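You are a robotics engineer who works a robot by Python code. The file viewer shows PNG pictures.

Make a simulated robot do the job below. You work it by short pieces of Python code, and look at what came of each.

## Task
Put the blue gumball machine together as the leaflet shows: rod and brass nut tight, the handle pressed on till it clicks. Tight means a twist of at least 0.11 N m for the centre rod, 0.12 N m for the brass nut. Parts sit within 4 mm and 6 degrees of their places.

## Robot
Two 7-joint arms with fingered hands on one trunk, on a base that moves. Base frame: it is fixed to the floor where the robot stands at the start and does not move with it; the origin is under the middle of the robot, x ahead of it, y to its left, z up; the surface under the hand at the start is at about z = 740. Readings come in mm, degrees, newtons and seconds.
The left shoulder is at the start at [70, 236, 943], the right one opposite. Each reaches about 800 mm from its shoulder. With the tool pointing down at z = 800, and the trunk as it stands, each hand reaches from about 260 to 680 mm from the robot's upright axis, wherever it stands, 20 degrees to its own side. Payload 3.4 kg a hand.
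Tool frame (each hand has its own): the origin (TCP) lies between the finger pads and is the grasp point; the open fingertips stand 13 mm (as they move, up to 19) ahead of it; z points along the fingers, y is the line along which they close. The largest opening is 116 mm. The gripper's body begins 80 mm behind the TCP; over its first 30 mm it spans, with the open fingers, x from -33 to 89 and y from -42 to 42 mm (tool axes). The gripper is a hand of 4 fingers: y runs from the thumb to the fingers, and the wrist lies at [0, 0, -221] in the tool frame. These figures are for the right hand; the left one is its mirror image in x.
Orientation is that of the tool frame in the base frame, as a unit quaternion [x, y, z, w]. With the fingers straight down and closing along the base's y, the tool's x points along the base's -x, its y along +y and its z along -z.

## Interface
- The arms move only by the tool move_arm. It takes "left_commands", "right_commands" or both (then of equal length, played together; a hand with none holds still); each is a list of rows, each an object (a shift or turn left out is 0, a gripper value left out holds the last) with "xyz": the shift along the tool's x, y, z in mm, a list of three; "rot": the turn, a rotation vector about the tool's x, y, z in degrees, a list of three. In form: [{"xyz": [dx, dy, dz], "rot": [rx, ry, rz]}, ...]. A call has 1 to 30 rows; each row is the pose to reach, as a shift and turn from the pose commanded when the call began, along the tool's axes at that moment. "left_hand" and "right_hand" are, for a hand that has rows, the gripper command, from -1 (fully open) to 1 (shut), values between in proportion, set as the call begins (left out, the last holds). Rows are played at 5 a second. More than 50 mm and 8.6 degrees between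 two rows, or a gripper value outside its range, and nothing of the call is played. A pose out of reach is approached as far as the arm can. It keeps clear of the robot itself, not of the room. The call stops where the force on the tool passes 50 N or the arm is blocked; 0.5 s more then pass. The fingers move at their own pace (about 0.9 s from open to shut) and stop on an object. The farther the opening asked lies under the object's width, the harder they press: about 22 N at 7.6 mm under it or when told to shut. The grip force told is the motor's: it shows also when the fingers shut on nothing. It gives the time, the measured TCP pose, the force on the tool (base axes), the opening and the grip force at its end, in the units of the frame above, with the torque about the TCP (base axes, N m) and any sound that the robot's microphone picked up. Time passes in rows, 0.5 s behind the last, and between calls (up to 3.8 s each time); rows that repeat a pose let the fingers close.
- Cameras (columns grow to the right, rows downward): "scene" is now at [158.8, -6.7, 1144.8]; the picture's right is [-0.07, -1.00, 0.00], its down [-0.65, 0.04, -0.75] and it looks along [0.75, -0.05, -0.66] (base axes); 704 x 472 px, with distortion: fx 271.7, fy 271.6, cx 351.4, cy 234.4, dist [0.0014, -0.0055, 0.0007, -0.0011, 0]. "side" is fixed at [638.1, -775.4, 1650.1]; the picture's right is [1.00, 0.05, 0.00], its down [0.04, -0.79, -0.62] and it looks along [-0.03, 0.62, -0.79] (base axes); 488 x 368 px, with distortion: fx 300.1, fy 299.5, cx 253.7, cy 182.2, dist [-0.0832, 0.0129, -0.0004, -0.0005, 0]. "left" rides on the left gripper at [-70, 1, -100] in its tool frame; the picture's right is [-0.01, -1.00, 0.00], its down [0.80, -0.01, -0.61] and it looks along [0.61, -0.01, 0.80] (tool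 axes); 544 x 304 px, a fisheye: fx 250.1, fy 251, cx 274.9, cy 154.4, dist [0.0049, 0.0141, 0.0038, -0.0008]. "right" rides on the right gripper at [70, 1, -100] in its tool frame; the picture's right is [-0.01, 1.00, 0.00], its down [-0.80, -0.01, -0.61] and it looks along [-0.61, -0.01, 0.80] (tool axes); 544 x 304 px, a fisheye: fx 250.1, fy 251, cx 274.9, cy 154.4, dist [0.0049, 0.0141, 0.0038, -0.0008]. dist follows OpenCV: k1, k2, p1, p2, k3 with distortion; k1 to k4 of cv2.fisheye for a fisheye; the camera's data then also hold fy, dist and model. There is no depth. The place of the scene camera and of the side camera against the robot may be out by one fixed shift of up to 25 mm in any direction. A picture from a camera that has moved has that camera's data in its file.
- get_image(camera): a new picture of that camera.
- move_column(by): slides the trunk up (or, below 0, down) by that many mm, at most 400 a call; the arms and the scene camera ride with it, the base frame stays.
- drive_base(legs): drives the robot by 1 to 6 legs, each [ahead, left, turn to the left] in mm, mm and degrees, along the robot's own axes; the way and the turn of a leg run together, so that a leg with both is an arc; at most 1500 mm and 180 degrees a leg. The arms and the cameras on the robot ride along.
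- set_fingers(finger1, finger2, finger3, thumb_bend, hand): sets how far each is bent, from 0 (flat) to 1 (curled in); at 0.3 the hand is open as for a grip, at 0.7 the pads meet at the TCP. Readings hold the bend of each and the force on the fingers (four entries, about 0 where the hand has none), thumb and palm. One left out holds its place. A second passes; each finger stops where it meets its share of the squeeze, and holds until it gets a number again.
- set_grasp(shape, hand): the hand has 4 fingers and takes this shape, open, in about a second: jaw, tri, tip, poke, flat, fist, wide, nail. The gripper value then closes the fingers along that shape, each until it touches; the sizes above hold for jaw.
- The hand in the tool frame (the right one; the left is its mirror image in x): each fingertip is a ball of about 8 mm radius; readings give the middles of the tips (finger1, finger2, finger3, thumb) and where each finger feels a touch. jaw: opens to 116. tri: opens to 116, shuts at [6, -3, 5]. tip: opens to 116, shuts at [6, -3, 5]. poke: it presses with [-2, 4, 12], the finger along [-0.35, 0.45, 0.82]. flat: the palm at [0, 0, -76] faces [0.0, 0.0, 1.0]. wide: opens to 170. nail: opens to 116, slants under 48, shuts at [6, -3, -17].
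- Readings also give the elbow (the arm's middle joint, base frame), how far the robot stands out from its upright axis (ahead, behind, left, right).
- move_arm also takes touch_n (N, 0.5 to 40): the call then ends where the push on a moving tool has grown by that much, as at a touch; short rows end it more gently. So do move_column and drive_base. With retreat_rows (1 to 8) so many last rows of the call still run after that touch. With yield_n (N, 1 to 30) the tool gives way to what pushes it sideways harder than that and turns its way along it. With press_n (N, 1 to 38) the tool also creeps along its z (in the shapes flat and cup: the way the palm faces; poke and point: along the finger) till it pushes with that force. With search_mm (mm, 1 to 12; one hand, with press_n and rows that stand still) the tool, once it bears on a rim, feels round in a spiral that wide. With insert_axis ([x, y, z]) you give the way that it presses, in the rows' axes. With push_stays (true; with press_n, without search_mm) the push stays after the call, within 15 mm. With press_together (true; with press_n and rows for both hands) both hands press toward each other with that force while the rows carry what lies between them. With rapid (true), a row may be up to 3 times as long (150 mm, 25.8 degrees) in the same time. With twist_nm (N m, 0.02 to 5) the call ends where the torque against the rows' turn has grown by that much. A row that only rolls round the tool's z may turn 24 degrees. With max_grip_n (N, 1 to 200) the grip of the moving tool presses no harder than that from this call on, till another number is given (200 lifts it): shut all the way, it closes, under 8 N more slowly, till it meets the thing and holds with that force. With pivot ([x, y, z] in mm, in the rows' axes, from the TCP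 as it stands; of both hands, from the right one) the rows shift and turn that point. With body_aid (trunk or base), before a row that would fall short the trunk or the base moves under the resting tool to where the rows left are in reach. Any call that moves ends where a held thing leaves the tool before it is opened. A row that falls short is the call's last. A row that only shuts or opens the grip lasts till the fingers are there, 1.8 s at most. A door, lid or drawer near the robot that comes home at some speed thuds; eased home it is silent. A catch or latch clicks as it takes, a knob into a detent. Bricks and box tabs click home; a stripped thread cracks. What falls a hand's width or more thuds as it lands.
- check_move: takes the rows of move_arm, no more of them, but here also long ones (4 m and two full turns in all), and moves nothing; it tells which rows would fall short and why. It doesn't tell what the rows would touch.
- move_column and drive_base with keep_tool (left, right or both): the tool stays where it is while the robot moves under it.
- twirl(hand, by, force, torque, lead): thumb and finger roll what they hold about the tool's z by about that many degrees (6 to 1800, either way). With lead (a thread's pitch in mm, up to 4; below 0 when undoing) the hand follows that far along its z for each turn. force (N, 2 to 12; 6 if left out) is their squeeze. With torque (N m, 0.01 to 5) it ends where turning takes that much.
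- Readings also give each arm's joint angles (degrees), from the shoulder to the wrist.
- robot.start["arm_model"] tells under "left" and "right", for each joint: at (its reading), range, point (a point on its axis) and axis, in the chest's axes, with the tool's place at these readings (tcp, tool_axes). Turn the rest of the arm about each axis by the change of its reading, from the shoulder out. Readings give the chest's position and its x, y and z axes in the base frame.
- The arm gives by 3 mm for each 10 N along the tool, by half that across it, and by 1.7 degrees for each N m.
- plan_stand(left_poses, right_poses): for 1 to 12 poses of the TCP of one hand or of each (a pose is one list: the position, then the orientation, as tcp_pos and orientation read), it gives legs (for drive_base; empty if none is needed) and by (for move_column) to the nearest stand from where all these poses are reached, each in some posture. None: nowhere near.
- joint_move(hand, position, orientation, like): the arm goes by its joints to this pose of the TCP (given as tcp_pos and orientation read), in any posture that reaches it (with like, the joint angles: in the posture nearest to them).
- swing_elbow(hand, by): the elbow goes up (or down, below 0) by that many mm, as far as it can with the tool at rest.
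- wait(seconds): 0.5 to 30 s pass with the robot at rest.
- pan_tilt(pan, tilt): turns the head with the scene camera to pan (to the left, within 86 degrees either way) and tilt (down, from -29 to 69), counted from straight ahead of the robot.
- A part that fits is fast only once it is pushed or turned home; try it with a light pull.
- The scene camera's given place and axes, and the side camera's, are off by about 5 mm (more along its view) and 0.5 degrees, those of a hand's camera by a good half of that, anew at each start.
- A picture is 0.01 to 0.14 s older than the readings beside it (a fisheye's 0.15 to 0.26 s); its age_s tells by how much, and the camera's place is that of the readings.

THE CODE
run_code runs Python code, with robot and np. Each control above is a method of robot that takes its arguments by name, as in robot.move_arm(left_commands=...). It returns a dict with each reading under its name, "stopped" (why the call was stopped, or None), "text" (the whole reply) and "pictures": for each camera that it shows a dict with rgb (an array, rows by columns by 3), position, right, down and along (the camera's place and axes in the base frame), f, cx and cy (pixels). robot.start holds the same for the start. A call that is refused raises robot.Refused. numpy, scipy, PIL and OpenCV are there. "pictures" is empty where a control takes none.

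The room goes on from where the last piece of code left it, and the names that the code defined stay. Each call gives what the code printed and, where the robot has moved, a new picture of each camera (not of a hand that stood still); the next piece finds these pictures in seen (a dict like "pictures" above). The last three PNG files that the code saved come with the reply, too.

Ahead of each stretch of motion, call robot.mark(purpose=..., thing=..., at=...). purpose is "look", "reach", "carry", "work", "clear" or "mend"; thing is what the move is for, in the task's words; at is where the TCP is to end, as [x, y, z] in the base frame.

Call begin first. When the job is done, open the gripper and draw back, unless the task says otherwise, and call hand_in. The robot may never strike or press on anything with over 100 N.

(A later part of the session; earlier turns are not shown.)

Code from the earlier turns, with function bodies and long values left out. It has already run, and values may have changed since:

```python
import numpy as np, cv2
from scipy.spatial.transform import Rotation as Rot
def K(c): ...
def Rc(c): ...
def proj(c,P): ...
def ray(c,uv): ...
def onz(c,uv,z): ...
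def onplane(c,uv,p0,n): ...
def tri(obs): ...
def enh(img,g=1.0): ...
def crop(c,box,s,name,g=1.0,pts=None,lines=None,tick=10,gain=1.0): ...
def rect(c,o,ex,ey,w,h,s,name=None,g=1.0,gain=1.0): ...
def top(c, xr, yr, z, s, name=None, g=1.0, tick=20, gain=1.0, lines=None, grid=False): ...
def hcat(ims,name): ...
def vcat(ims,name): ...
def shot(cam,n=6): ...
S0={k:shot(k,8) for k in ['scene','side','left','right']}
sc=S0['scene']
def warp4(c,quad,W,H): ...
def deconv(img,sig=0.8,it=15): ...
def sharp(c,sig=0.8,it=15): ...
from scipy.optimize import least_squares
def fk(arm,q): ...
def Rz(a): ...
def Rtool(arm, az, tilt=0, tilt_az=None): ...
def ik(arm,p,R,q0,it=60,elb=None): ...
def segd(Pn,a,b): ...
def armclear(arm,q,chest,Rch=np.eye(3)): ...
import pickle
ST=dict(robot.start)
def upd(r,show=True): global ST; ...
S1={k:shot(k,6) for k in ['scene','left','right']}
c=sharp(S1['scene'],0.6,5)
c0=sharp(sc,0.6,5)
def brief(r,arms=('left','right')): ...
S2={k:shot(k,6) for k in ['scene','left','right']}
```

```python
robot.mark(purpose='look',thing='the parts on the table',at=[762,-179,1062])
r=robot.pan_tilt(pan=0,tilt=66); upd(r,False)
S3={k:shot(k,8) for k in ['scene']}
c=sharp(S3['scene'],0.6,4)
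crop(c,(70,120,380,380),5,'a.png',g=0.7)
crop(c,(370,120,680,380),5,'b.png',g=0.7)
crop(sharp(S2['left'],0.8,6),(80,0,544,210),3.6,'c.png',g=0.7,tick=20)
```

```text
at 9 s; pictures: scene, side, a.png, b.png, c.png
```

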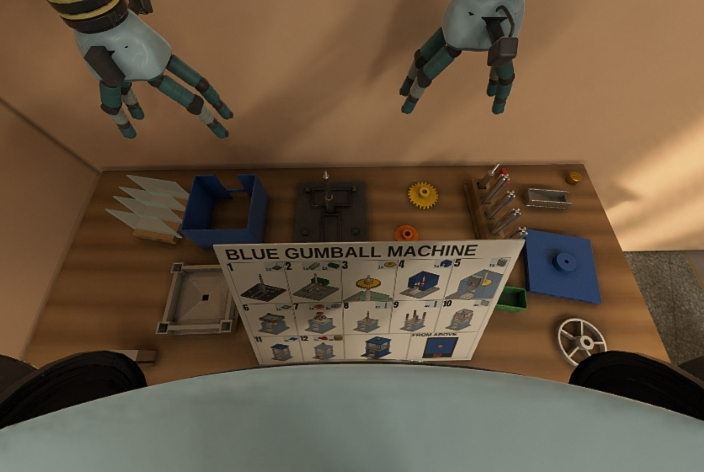

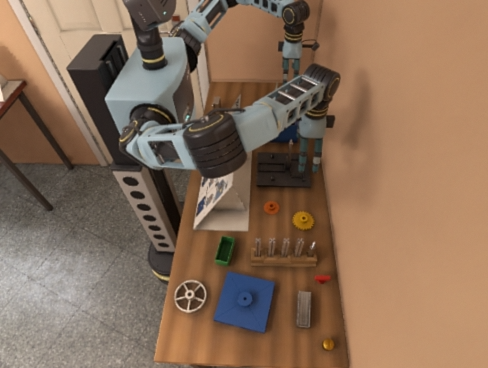

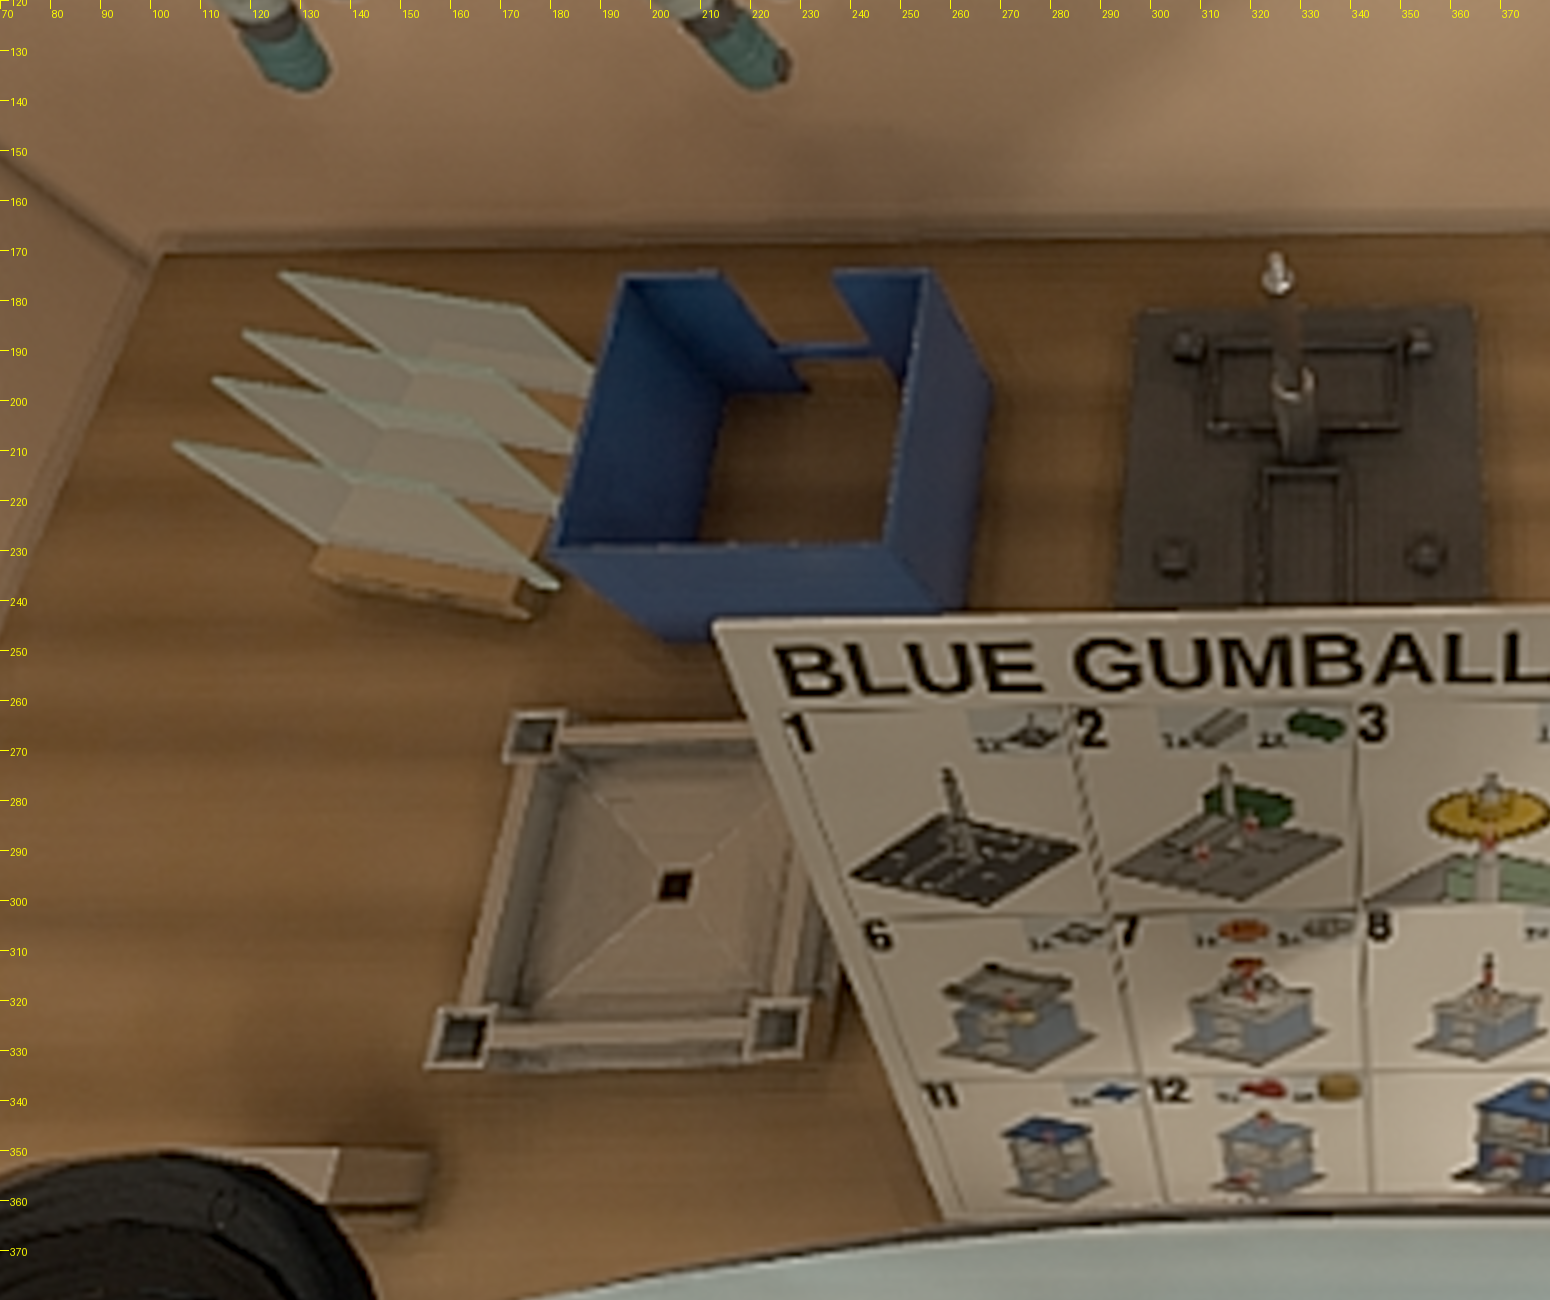

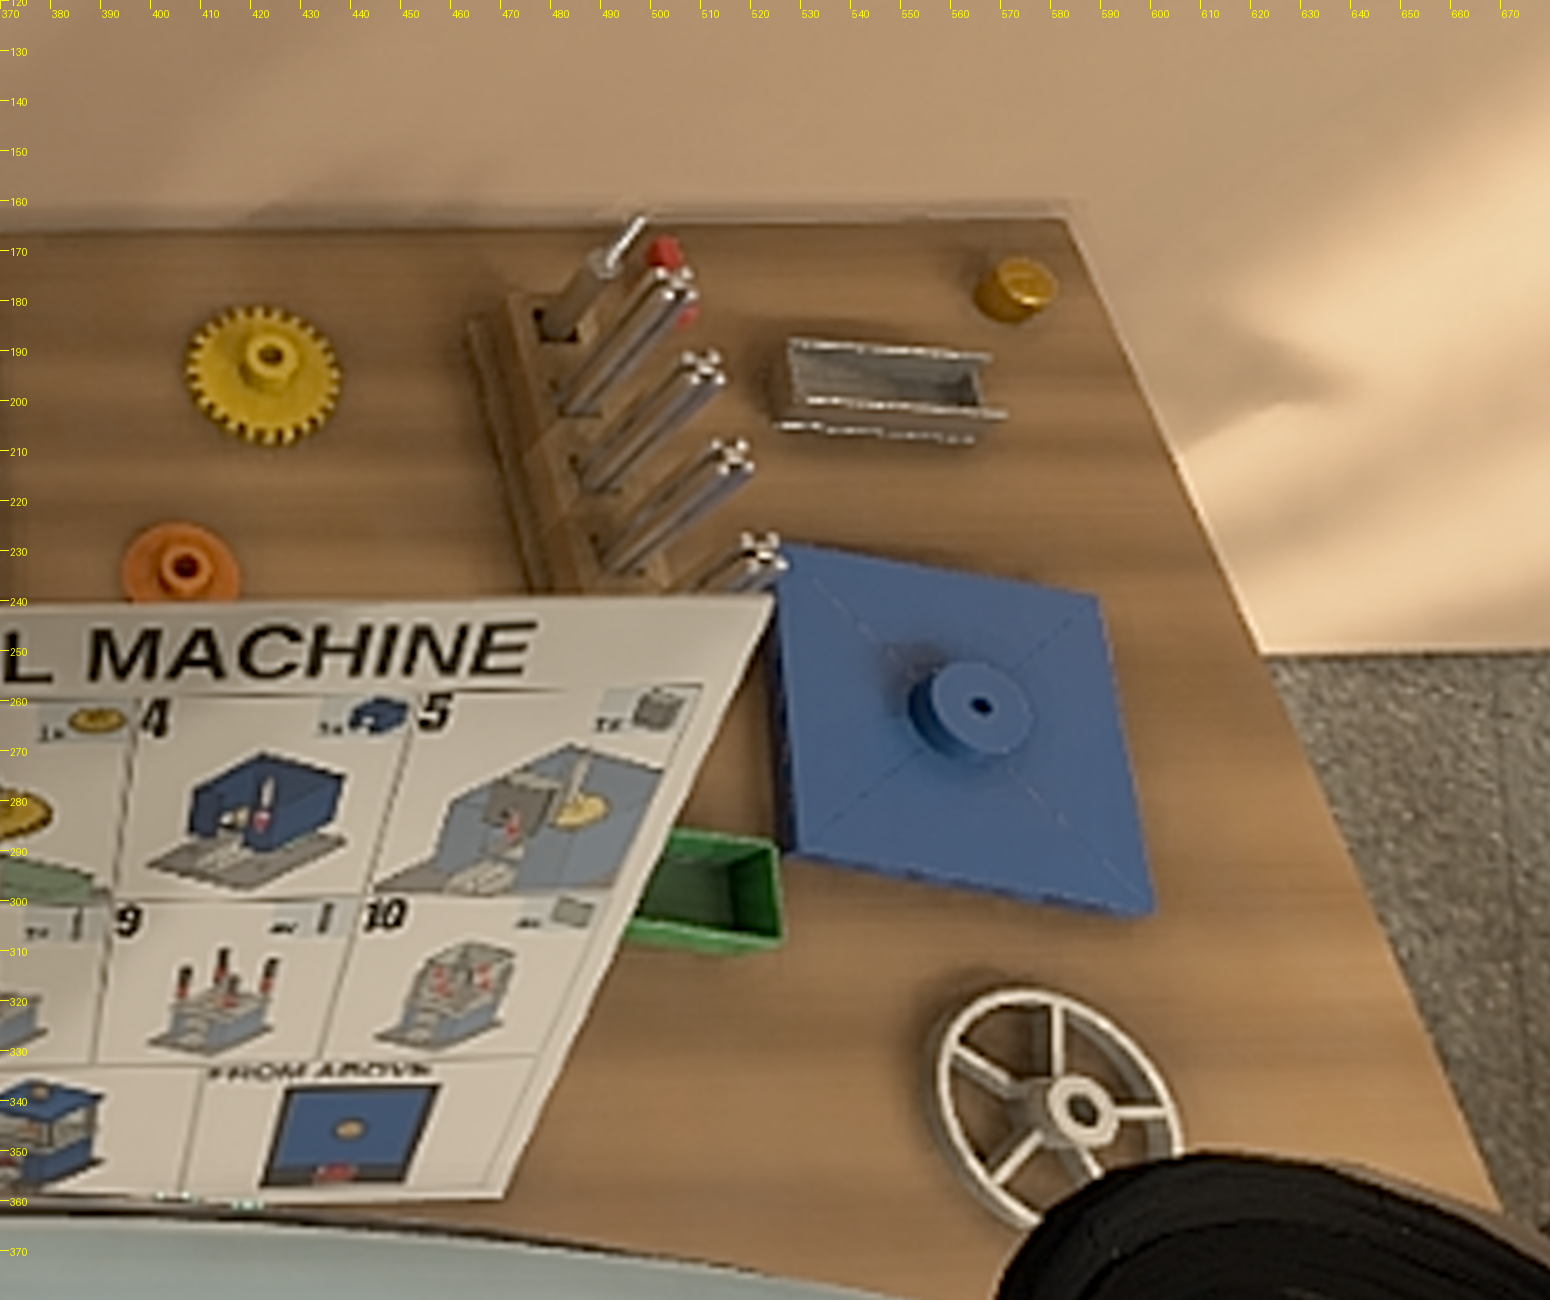

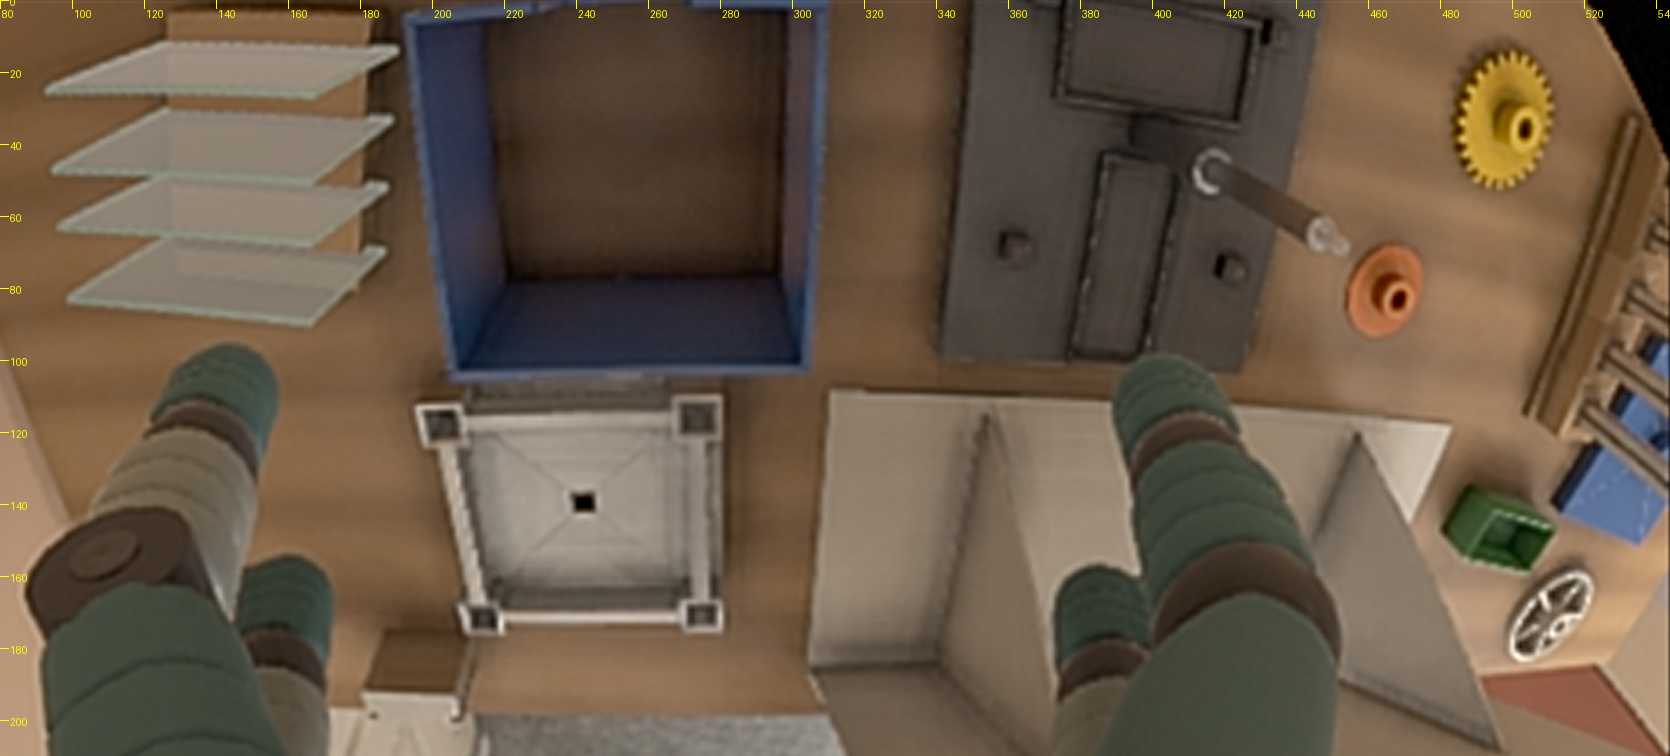

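```python
open('ba.py','w').write('''
def blob(c,uv,r=3.0,sign=-1):
    g=np.asarray(c['rgb'],float).mean(2)*sign;u,v=uv
    for it in range(6):
        R=int(r+2);x0=int(round(u));y0=int(round(v))
        yy,xx=np.mgrid[max(y0-R,0):min(y0+R+1,g.shape[0]),max(x0-R,0):min(x0+R+1,g.shape[1])]
        d=np.hypot(xx-u,yy-v);m=np.clip(r+0.5-d,0,1);p=g[yy,xx]
        hi=p[m>0.5].max();lo=np.percentile(p[m>0.5],15)
        w=np.clip(p-(lo+0.4*(hi-lo)),0,None)*m
        u=(w*xx).sum()/w.sum();v=(w*yy).sum()/w.sum()
    return (round(u,2),round(v,2))
def corr(c,cal,dv=None):
    d=dict(c);R=Rc(c);p=np.asarray(c['position'],float)
    p=p+R.T@cal[:3];R=Rot.from_rotvec(np.radians(cal[3:6])).as_matrix()@R
    if dv is not None:
        p=p+dv[:3];R=R@Rot.from_rotvec(np.radians(dv[3:6])).as_matrix().T
    d['position']=p;d['right'],d['down'],d['along']=R
    return d
SIG={'scene':(8,0.5),'side':(12,0.5),'left':(3,0.35),'right':(3,0.35)}
def cam(n):
    k,c=V[n];return corr(c,CAL[k],DV.get(n))
def bundle(verbose=True,extra=None):
    from scipy.sparse import lil_matrix
    cnt={}
    for n,o in OBS.items():
        for l in o: cnt[l]=cnt.get(l,0)+1
    ls=[l for l in cnt if cnt[l]>=2];vs=[n for n in OBS if any(l in ls for l in OBS[n])]
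    for l in ls:
        if l not in LM: LM[l]=tri([(cam(n),OBS[n][l][:2]) for n in vs if l in OBS[n]])[0]
    ks=list(SIG);x0=np.concatenate([CAL[k] for k in ks]+[DV.get(n,np.zeros(6)) for n in vs]+[LM[l] for l in ls])
    li={l:i for i,l in enumerate(ls)};o1=24;o2=24+6*len(vs)
    def f(x,det=False):
        out=[];D={}
        L=x[o2:].reshape(-1,3)
        for i,k in enumerate(ks): out.append(x[6*i:6*i+6]/np.repeat(SIG[k],3))
        for j,n in enumerate(vs):
            k,c=V[n];dv=x[o1+6*j:o1+6*j+6];i=ks.index(k)
            out.append(dv/np.repeat(VS.get(n,(0.01,0.001) if k=='side' else (0.7,0.1)),3))
            ll=[l for l in OBS[n] if l in li]
            e=proj(corr(c,x[6*i:6*i+6],dv),L[[li[l] for l in ll]])-np.array([OBS[n][l][:2] for l in ll])
            s=np.array([OBS[n][l][2] if len(OBS[n][l])>2 else 0.4 for l in ll])
            out.append((e/s[:,None]).ravel());D[n]=dict(zip(ll,e))
        for l,(p,s) in PRI.items():
            if l in li: out.append((L[li[l]]-p)/s)
        return D if det else np.concatenate(out)
    s=least_squares(f,x0,loss='soft_l1',f_scale=1.5,max_nfev=25);x=s.x
    for i,k in enumerate(ks):CAL[k]=x[6*i:6*i+6]
    for j,n in enumerate(vs):DV[n]=x[o1+6*j:o1+6*j+6]
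    for l in ls:LM[l]=x[o2+3*li[l]:o2+3*li[l]+3]
    C=np.sqrt(np.diag(np.linalg.pinv(s.jac.T@s.jac)))
    if verbose:
        for i,k in enumerate(ks):print(k,np.round(CAL[k],2).tolist(),'+-',np.round(C[6*i:6*i+6],2).tolist())
        for n,d in f(x,True).items():
            b={l:np.round(e,1).tolist() for l,e in d.items() if np.abs(e).max()>0.9}
            if b or verbose==2: print(n,np.round(DV[n],2).tolist(),b)
    return {l:(LM[l],C[o2+3*li[l]:o2+3*li[l]+3]) for l in ls}
''')
exec(open('ba.py').read())
V={'s0':('scene',S0['scene']),'s1':('scene',S1['scene']),'s2':('scene',S2['scene']),'s3':('scene',S3['scene']),'d':('side',S0['side'])}
for i,S in enumerate([S0,S1,S2]):
    V['l%d'%i]=('left',S['left']);V['r%d'%i]=('right',S['right'])
CAL={k:np.zeros(6) for k in SIG};DV={};LM={};VS={};PRI={}
OBS={
's0':dict(dh=(193,276.8),dNL=(138.3,299.7),dNR=(213.3,293.8),dFL=(168,249.2),dFR=(230.8,245.3),hNL=(180.5,205.7),hFL=(202,173.8),lid=(560.7,227.3),wh=(613.3,288.7),lFL=(512.9,211.3),lFR=(574.6,215.1),lNR=(610.4,258.4),lNL=(536,252.6),TL=(225.3,145),TR=(508,136.5),BL=(249.5,338),BR=(497,317.5)),
's1':dict(tip=(300.7,202.3),TR=(576,218.5,1),dh=(111,392),lid=(618,302)),
's2':dict(gear=(413,328),org=(402,379),lid=(578.5,402)),
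's3':dict(dh=(205,297.2),dFL=(177,267.2),dNL=(162.2,327.4),dNR=(225.2,325.4),hNL=(179.6,229.8),hNR=(247.8,229.2),hFL=(194,174.8),hFR=(256,173.6),gear=(424.2,191),org=(407.2,233.4),lid=(566.4,261.2),wh=(586.4,342),lFR=(589.6,239.4),lNR=(601.4,302.2),lNL=(530,290.2),TL=(212.4,244),TR=(525.2,239),tip=(325.2,171.4),bFL=(298,182),bFR=(364.8,181.2),BR=(470.5,359.6)),
'l2':dict(dh=(241.9,139.4),dFL=(202.5,118.1),dFR=(273.6,115.6),dNL=(214.2,171.7),dNR=(274.7,170.8),hNL=(204.7,106.1),hNR=(305.3,104.7),hFL=(191.9,3.9),gear=(503.3,35.8),org=(468.6,83.1),wh=(513.3,173.9),tip=(453.9,68.9,0.8),BFL=(310.8,108.3),BFR=(483.3,118.3),bNL=(341.5,99.5),bNR=(425,103.6)),
'l1':dict(dh=(239.3,101.7),dFL=(196.7,74.7),dFR=(274,70.3),dNL=(208,138.3),dNR=(275.3,137.3),hNL=(198.7,50.3),hNR=(309.7,46.7),org=(480,45.3),wh=(526,152.7),BFL=(314.3,66.7),BFR=(495,87.3),bNL=(348,56),bNR=(436,65),TL=(348,208,0.8)),
'l0':dict(dNL=(219,25.3),dNR=(303.7,22),BL=(341,63.5)),
'r1':dict(gear=(252.3,96.3),org=(281.7,30.3),lid=(83.7,15.3),hNR=(494,48.7,.8),hFR=(472.7,120.7,.8),hNL=(537.7,60,.8),hFL=(514.3,122,.8),bFR=(334,112.5,.8),bNL=(435,10.5,.8),lFL=(125,53,.8),lFR=(64.7,53,.8)),
'r0':dict(lid=(98.3,117.3),wh=(78.3,39),gear=(241.5,182.3),TL=(516.5,163,.8)),
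'r2':dict(gear=(250.5,51.5)),
'd':dict(gear=(303.3,217.6),org=(271,205.3),lid=(244.5,298.3),wh=(189.7,294.5),dFL=(253.2,110.7),dFR=(253,128.7),hNL=(266,103.6),hFL=(297.3,104.4),hNR=(265.8,124.3),hFR=(299,125.2),lNL=(227.2,270.8),lFL=(274.7,282),lFR=(264.6,332.6),lNR=(213,319.6),BFR=(247.7,230.7),BFL=(252,144.7),TR=(232.5,184.5),bNL=(257.3,152),bFL=(306.7,153),bNR=(256,184.2),bFR=(310.4,185.2),tip=(290.7,139.3)),
}
for n,o in OBS.items():
    for l in o:
        if l in('dh','gear','org','lid','wh'):
            b=blob(V[n][1],o[l][:2],3 if l!='lid' else 2.5)
            if np.hypot(b[0]-o[l][0],b[1]-o[l][1])<1.5: o[l]=b+(0.25,)
            else: print('blob off',n,l,b,o[l])
B=bundle(2)
for l,(p,s) in B.items(): print(l,p,s)
```

```text
blob off s1 dh (np.float64(110.93), np.float64(389.32)) (111, 392)
blob off s1 lid (np.float64(616.42), np.float64(304.63)) (618, 302)
blob off l2 wh (np.float64(507.39), np.float64(170.45)) (513.3, 173.9)
blob off l1 wh (np.float64(519.02), np.float64(148.91)) (526, 152.7)
scene [-5.24, -3.71, -7.57, -0.11, -0.1, 0.13] +- [2.92, 2.76, 2.25, 0.17, 0.17, 0.14]
side [-5.46, -4.05, -0.18, -0.03, -0.32, 0.2] +- [4.48, 4.46, 4.02, 0.21, 0.22, 0.18]
left [2.75, -3.27, 9.82, 0.1, 0.06, 0.16] +- [2.75, 2.25, 2.72, 0.2, 0.17, 0.16]
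right [3.22, -7.46, 0.73, -0.08, -0.08, -0.13] +- [2.78, 2.69, 2.08, 0.2, 0.18, 0.15]
s0 [0.54, -0.05, 0.1, -0.03, -0.05, 0.05] {}
s1 [0.35, -0.03, -0.42, 0.13, 0.01, -0.05] {'TR': [0.3, -1.9], 'lid': [-0.4, 1.2]}
s2 [0.08, -0.06, 0.06, -0.04, 0.0, 0.0] {}
s3 [-0.97, 0.11, 0.82, -0.04, 0.03, 0.02] {}
l2 [-0.02, 0.06, -0.23, 0.02, -0.02, -0.03] {}
l1 [-0.04, -0.38, -0.04, -0.04, 0.03, 0.06] {}
l0 [0.04, 0.18, -0.0, 0.03, -0.0, -0.02] {}
r1 [-0.07, -0.47, -0.23, -0.03, 0.01, 0.02] {'hNR': [0.3, -1.0], 'lFL': [-0.9, 0.5]}
r0 [-0.38, 0.16, 0.04, -0.02, 0.04, -0.05] {}
r2 [0.3, 0.45, 0.03, 0.06, -0.04, 0.02] {}
d [-0.0, 0.0, 0.0, 0.0, -0.0, -0.0] {}
dh [520.2 279.2 744.3] [2.4 3.  2.8]
dNL [456.7 339.1 765.7] [2.5 3.1 2.9]
dNR [460.8 215.8 765.7] [2.4 2.9 2.8]
dFL [580.4 343.1 765.9] [2.5 3.1 2.9]
dFR [585.  219.4 765.5] [2.4 2.9 2.8]
hNL [637.1 314.5 832.9] [2.4 3.  2.8]
hFL [775.7 318.9 830.5] [2.5 3.  2.9]
lid [ 598.5 -508.3  765.8] [2.5 3.3 2.9]
wh [ 432.3 -503.3  756.8] [2.5 3.3 2.9]
lFL [ 686.2 -448.8  748.8] [2.6 3.3 3.1]
lFR [ 659.7 -595.8  749.1] [2.7 3.5 3.2]
lNR [ 512.6 -568.9  748.9] [2.6 3.5 3.1]
lNL [ 538.  -420.9  749.8] [2.5 3.3 3. ]
TL [541.2 151.1 996.9] [2.3 2.8 2.5]
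TR [ 552.1 -269.4  995.4] [2.3 2.9 2.5]
BL [390.8 146.4 736.8] [2.5 3.  2.9]
BR [ 400.7 -272.9  737.1] [2.5 3.2 3.2]
tip [731.6  17.7 902.9] [2.3 2.8 2.5]
gear [ 784.5 -217.1  754.7] [2.4 3.  2.6]
org [ 671.1 -165.9  747.4] [2.3 3.  2.6]
hNR [640.2 176.4 833.4] [2.3 2.9 2.7]
hFR [776.6 179.5 834.5] [2.8 3.2 3.5]
bFL [816.  104.7 746.8] [2.9 3.2 3.7]
bFR [818.9 -67.6 748.9] [2.8 3.1 3.4]
BFL [584.1 152.1 734.8] [2.5 3.  3.3]
BFR [ 591.5 -267.2  734.7] [2.5 3.2 2.9]
bNL [609.5 100.2 745.8] [2.4 2.9 2.9]
bNR [615.  -72.4 746.9] [2.4 3.1 2.9]
at 9 s; pictures: none, as the robot has not moved
```

```python
def pose(arm,r=None):
    r=ST if r is None else r
    return np.array(r[arm+'_tcp_pos'],float),Rot.from_quat(r[arm+'_orientation']).as_matrix()
def circ(p,r,n=(0,0,1),k=33):
    n=np.array(n,float);n/=np.linalg.norm(n);a=np.cross(n,[1,0,0.] if abs(n[0])<.9 else [0,1.,0]);a/=np.linalg.norm(a);b=np.cross(n,a)
    t=np.linspace(0,2*np.pi,k);return np.array(p)+r*(np.outer(np.cos(t),a)+np.outer(np.sin(t),b))
ims=[]
for a in ['left','right']:
    p,R=pose(a);c=S2[a]
    print(a,R.T@(c['position']-p),np.round(R.T@Rc(c).T,4).T.tolist())
    tips=np.array(ST[a+'_fingertips'])@R.T+p
    ims.append(crop(c,(90,80,460,210),4.5,None,g=0.7,lines=[circ(t,8,t-c['position']) for t in tips]))
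vcat(ims,'a.png')
```

```text
left [-68.6   0.1 -99.4] [[-0.0091, -1.0, -0.0004], [0.7933, -0.007, -0.6088], [0.6088, -0.0058, 0.7933]]
right [  69.5   -1.5 -100.7] [[-0.0095, 1.0, 0.0012], [-0.796, -0.0068, -0.6053], [-0.6053, -0.0067, 0.796]]
at 9 s; pictures: a.png
```

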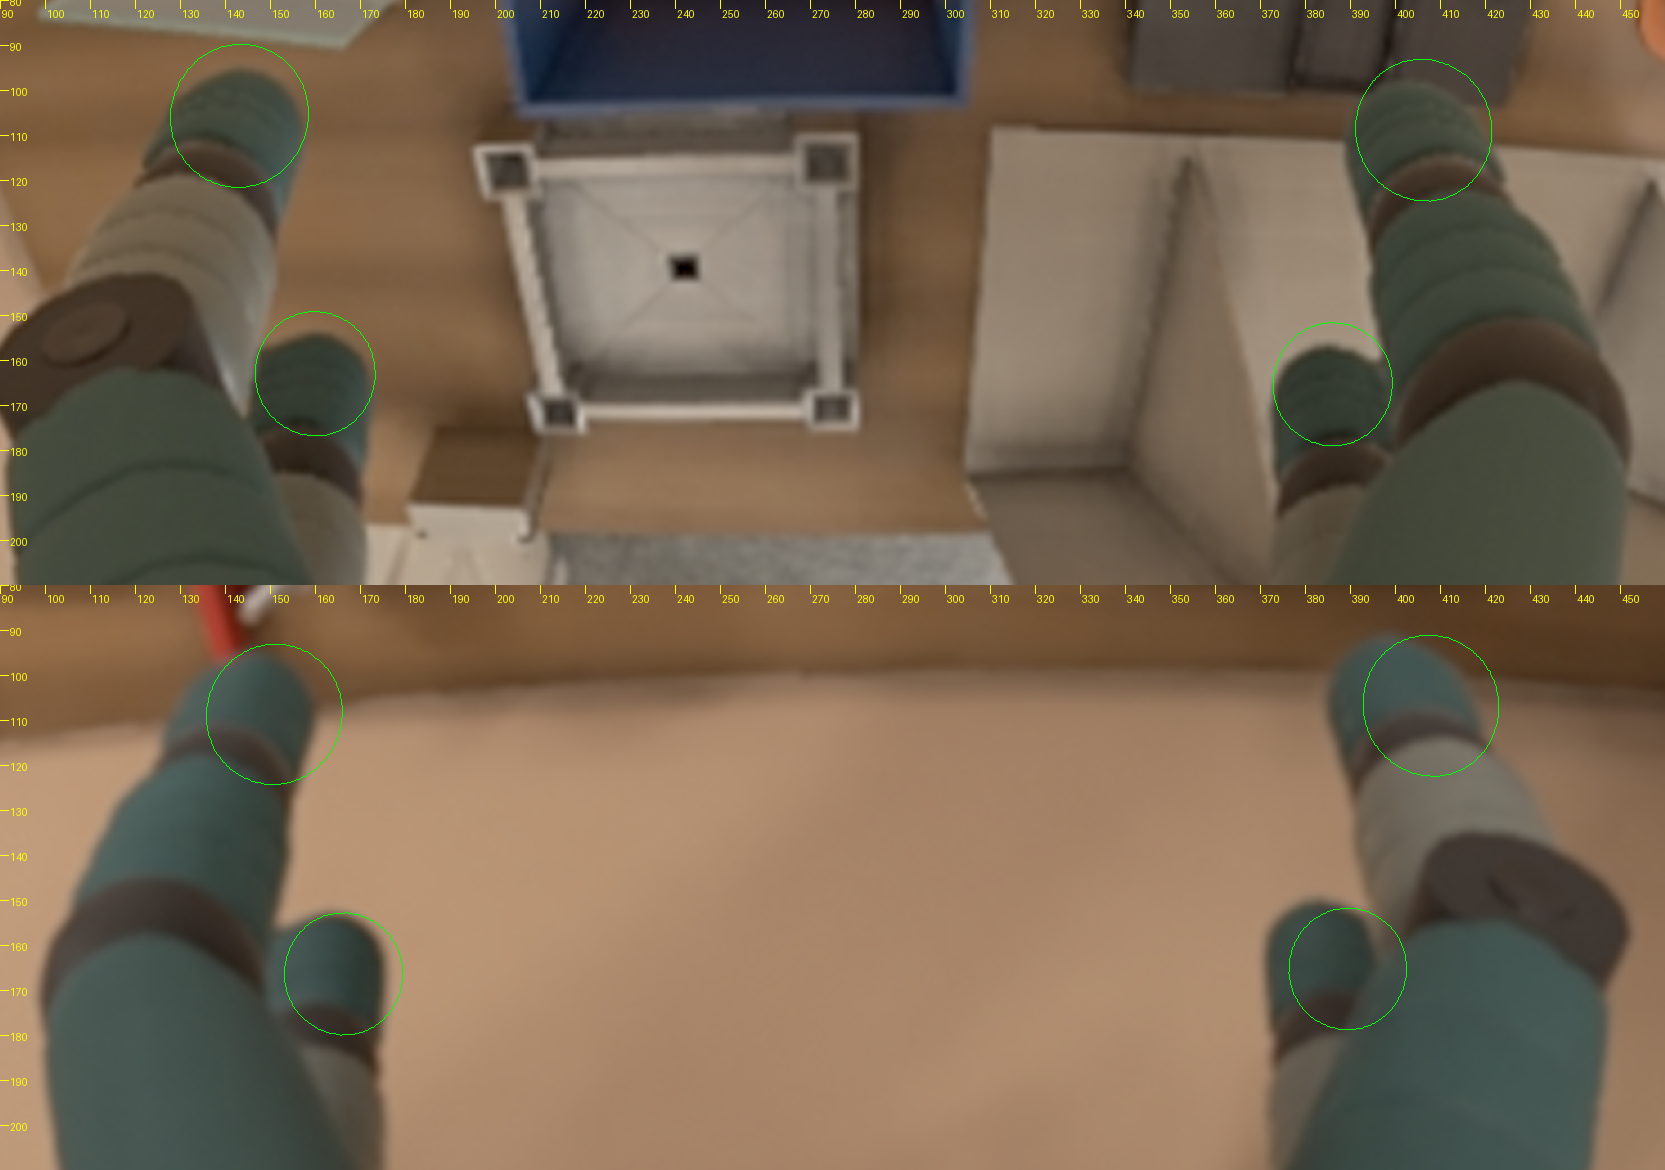

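```python
np.set_printoptions(precision=2,suppress=True,linewidth=170)
for S in [S0,S1,S2]:
    for a in ['left','right']:
        Rs=Rc(S['scene'])
        print(a,S[a]['position'],Rs@(S[a]['position']-S['scene']['position']),np.degrees(Rot.from_matrix(Rc(S[a])@Rs.T).as_rotvec()))
tc={'left':[([443.2,260,1049.1],[0,1,-.002,0]),([643.4,221.6,1050.5],[-0.002,1,-0.001,0]),([722.5,221.1,1049.9],[-0.002,1,-0.001,0])],
'right':[([478.8,-142,1061.7],[0,1,.001,.001]),([680.9,-180.2,1062],[-0.002,1,0,0]),([762,-178.9,1061.6],[-0.002,1,0,0.001])]}
for a in tc:
    for S,(p,q) in zip([S0,S1,S2],tc[a]):
        R=Rot.from_quat(q).as_matrix();print(a,R.T@(S[a]['position']-p),(Rc(S[a])@R).round(4).tolist())
print({a:ST[a+'_tcp_pos'] for a in tc})
for a in tc: print(robot.get_image(camera=a)['pictures'][a]['position'])
```

```text
left [ 511.5  260.1 1149.1] [-290.24 -222.28  248.91] [86.44  0.42  4.88]
right [ 409.5 -141.5 1161.6] [ 117.4  -182.73  184.75] [   3.69  -18.01 -176.58]
left [ 713.6  223.  1148.8] [-290.64 -222.15  249.38] [86.51  0.44  4.82]
right [ 612.9 -179.2 1161.6] [ 117.23 -182.72  184.88] [   3.52  -18.24 -176.58]
left [ 792.6  222.6 1148.8] [-290.06  -56.93  392.52] [86.51  0.38  4.88]
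right [ 691.9 -180.9 1162. ] [119.1  -17.91 327.78] [   3.54  -18.25 -176.53]
left [ -68.3   -0.3 -100. ] [[-0.0093, -1.0, 0.0023], [0.7935, -0.0088, -0.6086], [0.6086, -0.0038, 0.7935]]
left [-70.2    0.92 -98.3 ] [[-0.0081, -1.0, 0.0006], [0.7929, -0.0068, -0.6093], [0.6093, -0.0044, 0.793]]
left [-70.11   1.02 -98.9 ] [[-0.0091, -1.0, -0.0004], [0.7933, -0.007, -0.6088], [0.6088, -0.0058, 0.7933]]
right [  69.1     0.7  -100.04] [[-0.0084, 1.0, 0.0019], [-0.796, -0.0056, -0.6052], [-0.6052, -0.0066, 0.7961]]
right [ 68.     1.27 -99.6 ] [[-0.0103, 0.9999, 0.0009], [-0.7962, -0.0077, -0.605], [-0.605, -0.0069, 0.7962]]
right [  69.91   -1.72 -100.54] [[-0.0095, 1.0, 0.0012], [-0.7972, -0.0068, -0.6037], [-0.6037, -0.0067, 0.7972]]
{'left': [724.0, 222.0, 1049.4], 'right': [761.4, -179.1, 1061.3]}
[ 794.7  222.5 1148.4]
[ 692.6 -179.4 1161.4]
at 9 s; pictures: none, as the robot has not moved
```

```python
src=open('ba.py').read()
src=src.replace("SIG={'scene':(8,0.5),'side':(12,0.5),'left':(3,0.35),'right':(3,0.35)}","SIG={'scene':(4,0.4),'side':(4,0.4),'left':(1.5,0.3),'right':(1.5,0.3),'shift':(15,0.01)}\nCAL0={k:np.zeros(6) for k in SIG};CAL0['left'][:3]=[0.6,-1.8,0];CAL0['right'][:3]=[0,0.3,0]")
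src=src.replace("def corr(c,cal,dv=None):","def corr(c,cal,dv=None,sh=0):").replace("p=p+R.T@cal[:3];","p=p+sh+R.T@cal[:3];")
src=src.replace("return corr(c,CAL[k],DV.get(n))","return corr(c,CAL[k],DV.get(n),CAL['shift'][:3]*(k in('scene','side')))")
src=src.replace("o1=24;o2=24+","o1=30;o2=30+").replace("out.append(x[6*i:6*i+6]/np","out.append((x[6*i:6*i+6]-CAL0[k])/np").replace("corr(c,x[6*i:6*i+6],dv)","corr(c,x[6*i:6*i+6],dv,x[24:27]*(k in('scene','side')))")
open('ba.py','w').write(src);exec(src)
CAL={k:np.zeros(6) for k in SIG};DV={}
del OBS['s1']['dh'],OBS['s1']['lid'],OBS['s1']['TR'],OBS['l1']['wh'],OBS['l2']['wh']
B=bundle(2)
for l,(p,s) in B.items(): print(l,p.round(1),s.round(1))
```

```text
scene [-1.25, -0.07, -2.55, -0.11, -0.04, 0.19] +- [3.17, 2.25, 2.49, 0.16, 0.16, 0.13]
side [-2.44, 1.56, 0.67, 0.03, -0.19, 0.22] +- [3.24, 3.24, 3.02, 0.17, 0.17, 0.17]
left [2.55, -3.09, -0.34, 0.09, -0.01, 0.19] +- [1.82, 1.53, 1.29, 0.2, 0.17, 0.16]
right [1.9, 1.32, -1.5, 0.05, -0.18, -0.12] +- [1.81, 1.38, 1.56, 0.17, 0.17, 0.14]
shift [5.65, 3.01, 14.47, 0.0, -0.0, -0.0] +- [2.59, 3.7, 2.69, 0.01, 0.01, 0.01]
s0 [0.09, -0.03, -0.09, 0.01, 0.01, 0.03] {}
s1 [-0.01, 0.08, 0.0, 0.01, 0.0, 0.01] {}
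s2 [-0.02, -0.05, -0.15, 0.01, 0.03, -0.03] {}
s3 [0.02, 0.03, 0.33, -0.03, -0.05, 0.01] {}
l2 [0.09, 0.03, -0.25, 0.03, -0.03, -0.03] {}
l1 [0.0, -0.48, -0.08, -0.03, 0.03, 0.07] {}
l0 [-0.02, 0.08, -0.0, 0.02, 0.0, -0.02] {}
r1 [-0.02, -0.33, 0.07, -0.03, -0.0, 0.03] {'hNR': [0.4, -0.9], 'hNL': [0.9, 0.4], 'lFL': [-0.9, 0.6]}
r0 [-0.39, 0.16, 0.21, -0.02, 0.06, -0.05] {}
r2 [0.4, 0.54, 0.04, 0.08, -0.06, 0.02] {}
d [-0.0, -0.0, -0.0, -0.0, -0.0, 0.0] {}
dh [526.1 279.  752. ] [1.8 2.1 2. ]
dNL [462.5 338.9 773.4] [1.8 2.2 2.2]
dNR [466.8 215.5 773.5] [1.8 2.1 2. ]
dFL [586.3 343.1 773.6] [1.8 2.2 2.1]
dFR [591.  219.2 773.1] [1.8 2.  2. ]
hNL [643.1 314.5 840.6] [1.7 2.1 1.9]
hFL [781.8 319.1 838.3] [1.8 2.2 2.1]
lid [ 605.5 -509.4  772.5] [2.  2.4 2.3]
wh [ 439.  -504.3  763.8] [2.  2.4 2.3]
lFL [ 693.3 -449.6  755.7] [2.2 2.4 2.5]
lFR [ 667.  -597.   755.9] [2.2 2.6 2.6]
lNR [ 519.6 -570.1  755.9] [2.1 2.6 2.5]
lNL [ 544.8 -421.7  757. ] [2.  2.4 2.4]
TL [ 547.   150.6 1004.8] [1.6 1.9 1.5]
TR [ 558.5 -269.9 1003.4] [1.8 2.1 1.7]
BL [396.8 145.9 744.6] [1.9 2.1 2.3]
BR [ 407.1 -273.7  744.4] [2.  2.4 2.7]
tip [738.   17.3 911.2] [1.6 1.9 1.7]
gear [ 791.2 -217.6  762.5] [1.8 2.1 2. ]
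org [ 677.6 -166.4  755.3] [1.7 2.  2. ]
hNR [646.3 176.3 841. ] [1.6 1.9 1.8]
hFR [782.9 179.5 842.3] [2.3 2.5 2.9]
bFL [822.5 104.7 754.5] [2.4 2.4 3.2]
bFR [825.7 -67.8 756.5] [2.2 2.2 2.9]
BFL [590.2 151.9 742.4] [1.9 2.1 2.7]
BFR [ 598.1 -268.   742.6] [1.9 2.4 2.4]
bNL [615.7  99.9 753.4] [1.8 2.  2.2]
bNR [621.4 -72.9 754.7] [1.8 2.3 2.3]
at 9 s; pictures: none, as the robot has not moved
```

```python
open('mv.py','w').write('''
from scipy.spatial.transform import Slerp
def rv(R): return np.degrees(Rot.from_matrix(R).as_rotvec())
def Rv(v): return Rot.from_rotvec(np.radians(v)).as_matrix()
def path(p0,R0,wps,step=42,astep=8.0,blend=0.35,ease=True):
    Ps=[np.array(p0,float)];Rs=[R0]
    for w in wps:
        Ps.append(np.array(w[0],float));Rs.append(Rs[-1] if len(w)<2 or w[1] is None else w[1])
    L=[max(np.linalg.norm(Ps[i+1]-Ps[i])/step,np.linalg.norm(rv(Rs[i].T@Rs[i+1]))/astep,1e-3) for i in range(len(Ps)-1)]
    s=np.r_[0,np.cumsum(L)];sl=Slerp(s,Rot.from_matrix(np.array(Rs)));Ps=np.array(Ps)
    def at(t):
        t=min(max(t,0),s[-1]);return np.array([np.interp(t,s,Ps[:,k]) for k in range(3)]),sl(t)
    def sm(t):
        for i in range(1,len(s)-1):
            b=min(blend*L[i-1],blend*L[i],1.5)
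            if abs(t-s[i])<b:
                u=(t-s[i]+b)/(2*b);a=at(s[i]-b)[0];c=at(s[i]+b)[0]
                return (1-u)**2*a+2*u*(1-u)*Ps[i]+u*u*c,at(t)[1]
        return at(t)
    if ease:
        n=max(int(np.ceil(s[-1]+1.4)),2);w=np.ones(n);w[0]=0.45;w[-1]=0.3
        if n>3:w[-2]=0.8
    else:
        n=max(int(np.ceil(s[-1]-1e-6)),1);w=np.ones(n)
    ts=np.cumsum(w)/w.sum()*s[-1]
    return [(lambda x:(x[0],x[1].as_matrix()))(sm(t)) for t in ts]
def rows(arm,poses):
    p0,R0=CMD[arm]
    return [{'xyz':[round(float(x),2) for x in R0.T@(p-p0)],'rot':[round(float(x),3) for x in rv(R0.T@R)]} for p,R in poses]
def sync(arm,alpha=1.0,comp=True):
    p,R=pose(arm);p0,R0=CMD[arm]
    if comp:
        F=R.T@np.array(ST[arm+'_ft_force'])
        if np.linalg.norm(F)>2.5: p=p-R@(F*np.array([.15,.15,.3]))
    CMD[arm]=(p0+alpha*(p-p0),Rv(alpha*rv(R@R0.T))@R0)
def rep(arm):
    p,R=pose(arm);p0,R0=CMD[arm]
    print(arm,'t',ST['t'],'tcp',p,'err',(p-p0).round(1),'rot',rv(R@R0.T).round(1),'F',ST[arm+'_ft_force'],'T',ST[arm+'_torque'],'gap',ST[arm+'_finger_gap'],'grip',ST[arm+'_finger_force'],'ff',ST[arm+'_finger forces'])
    print('    j',np.round(ST[arm+'_joint angles']).astype(int).tolist(),'elbow',np.round(ST[arm+'_elbow']).astype(int).tolist(),'chest z',ST['chest position'][2],'tips',ST[arm+'_fingertips'])
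def extra(r):
    if r.get('stopped'): print('STOPPED:',r['stopped'])
    for l in r['text'].split('\\n'):
        k=l.split(':')[0]
        if k not in robot.start and l.strip() and l!=r.get('stopped'): print('  >',l)
def play(arm,poses,hand=None,quiet=False,alpha=0.25,**kw):
    r=None
    for i in range(0,len(poses),30):
        ch=poses[i:i+30];a={arm+'_commands':rows(arm,ch)}
        if hand is not None and i==0:a[arm+'_hand']=hand
        r=robot.move_arm(**a,**kw);upd(r,False);CMD[arm]=ch[-1]
        if not quiet or r['stopped']: rep(arm)
        extra(r)
        p,R=pose(arm)
        if r['stopped'] or 'press_n' in kw or 'yield_n' in kw or np.linalg.norm(p-CMD[arm][0])>8:
            sync(arm,1.0)
            if r['stopped']:break
        elif np.linalg.norm(ST[arm+'_ft_force'])<4: sync(arm,alpha,False)
    return r
def go(arm,wps,hand=None,step=42,astep=8.0,hold=0,ease=True,blend=0.35,**kw):
    ps=path(*CMD[arm],wps,step,astep,blend,ease);ps+= [ps[-1]]*hold
    return play(arm,ps,hand,**kw)
def still(arm,n=1,hand=None,**kw): return play(arm,[CMD[arm]]*n,hand,**kw)
def chk(arm,wps):
    ps=[];R=CMD[arm][1]
    for w in wps:
        R=R if len(w)<2 or w[1] is None else w[1];ps.append((np.array(w[0],float),R))
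    print(robot.check_move(**{arm+'_commands':rows(arm,ps)})['text'])
def gv(gap): return float(np.clip(1-2*gap/116.,-1,1))
def snap(name,k,n=5):
    V[name]=(k,shot(k,n));OBS.setdefault(name,{})
    if k in('left','right'): TP[name]=(CMD[k][0].copy(),CMD[k][1].copy(),pose(k),np.array(ST[k+'_fingertips']))
    return cam(name)
def box3(c,yaw,sx,sy,z0,z1):
    R=Rz(yaw);q=np.array([[-1,-1],[1,-1],[1,1],[-1,1],[-1,-1]])*[sx/2,sy/2]
    a=np.c_[q,np.zeros(5)]@R.T+[c[0],c[1],0]
    return [a+[0,0,z0],a+[0,0,z1]]+[[a[i]+[0,0,z0],a[i]+[0,0,z1]] for i in range(4)]
''')
exec(open('mv.py').read())
TP={}
CMD={'left':(np.array([723.4,221.8,1049.4]),pose('left')[1]),'right':(np.array([761.8,-179.5,1061.5]),pose('right')[1])}
for a,b in [((527.5,188),(310.3,291.5)),((568.5,191.3),(309.3,326)),((571.5,202.8),(296.5,325)),((564.5,207.7),(297,327))]:
    print(tri([(cam('s3'),a),(cam('d'),b)]))
print('rod tip',tri([(cam('s3'),(498.5,163.7)),(cam('d'),(313.7,241.3)),(cam('r1'),(159,133.3)),(cam('s1'),(495,199.5))]))
print('posts',[tri([(cam('s3'),a),(cam('d'),b)])[0] for a,b in [((505,176.7),(300.3,240)),((510.7,193.3),(286,240)),((516.2,211.2),(271.5,239.7)),((522.5,230.3),(257.5,239.5))]])
print('wall',onz(cam('s3'),[(102,170.5),(380,166),(583,163.7)],741), onz(cam('s3'),[(640,250.5),(700,249.5)],0))
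R1=Rtool('right',-94);R2=Rtool('right',181.5)
chk('right',[((781,-525,900),R1),((781,-525,760),R1),((781,-525,960),R1),((670,15,960),R2),((670,15,775),R2)])
```

```text
(array([ 800.44, -477.7 ,  766.72]), [array([0.1, 0.2]), array([ 0.2, -0.1])])
(array([ 791.34, -577.12,  768.72]), [array([-0.1, -0.1]), array([-0.1,  0.1])])
(array([ 757.05, -574.99,  767.67]), [array([0.3, 0.4]), array([ 0.4, -0.2])])
(array([ 759.73, -575.68,  742.37]), [array([-0.2, -0.3]), array([-0.3,  0.1])])
rod tip (array([ 802.3 , -357.55,  859.37]), [array([-0.4, -0.3]), array([ 0. , -0.1]), array([-0.6, -0.1]), array([0. , 0.3])])
posts [array([ 761.22, -359.46,  867.01]), array([ 719.26, -361.6 ,  867.4 ]), array([ 676.92, -362.71,  867.5 ]), array([ 635.38, -364.52,  867.58])]
wall [[ 865.9   639.89  741.  ]
 [ 886.3  -111.15  741.  ]
 [ 900.2  -673.7   741.  ]] [[  931.33 -1575.17     0.  ]
 [  939.28 -1916.36     0.  ]]
every row is in reach
right fingertips at the last pose, as now bent (base frame): [[649.0, 80.0, 770.0], [687.0, 81.0, 770.0], [690.0, -51.0, 770.0], [652.0, -52.0, 770.0]]
at 9 s; pictures: scene, side
```

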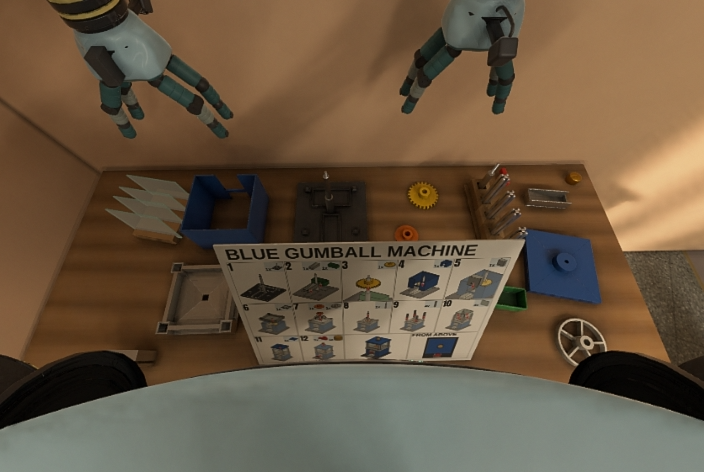

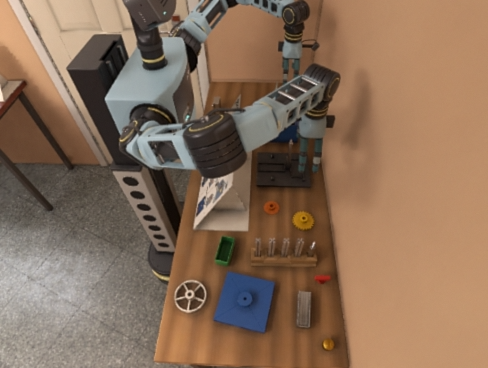

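```python
robot.mark(purpose='reach',thing='chute',at=[779,-525,755])
R1=Rtool('right',-95.2)
go('right',[((775,-440,985),Rtool('right',-110)),((778.7,-525.3,850),R1)],hand=gv(66))
c=snap('r3','right')
crop(c,(120,0,440,304),4,'a.png',g=0.75,lines=box3((778.7,-525.3),-5.2,36,100,741,767),tick=20)
```

```text
right t 13.1 tcp [ 776.3 -526.   850.4] err [-2.4 -0.7  0.4] rot [0.  0.2 0.1] F [0.2, -0.5, 0.2] T [-0.02, -0.02, -0.01] gap 66.6 grip 0.1 ff [0.0, 0.0, 0.0, 0.1, 0.1, 0.1]
    j [100, 67, -120, 73, -80, 70, 9] elbow [484, -517, 1172] chest z 1164.1 tips [[19.0, 41.4, 4.9], [-18.1, 40.5, 4.5], [-19.1, -40.7, 5.0], [18.9, -40.9, 4.9]]
  > right joints allow a turn about the tool's z of: [160.0, -180.0]
at 13 s; pictures: scene, right, side, a.png
```

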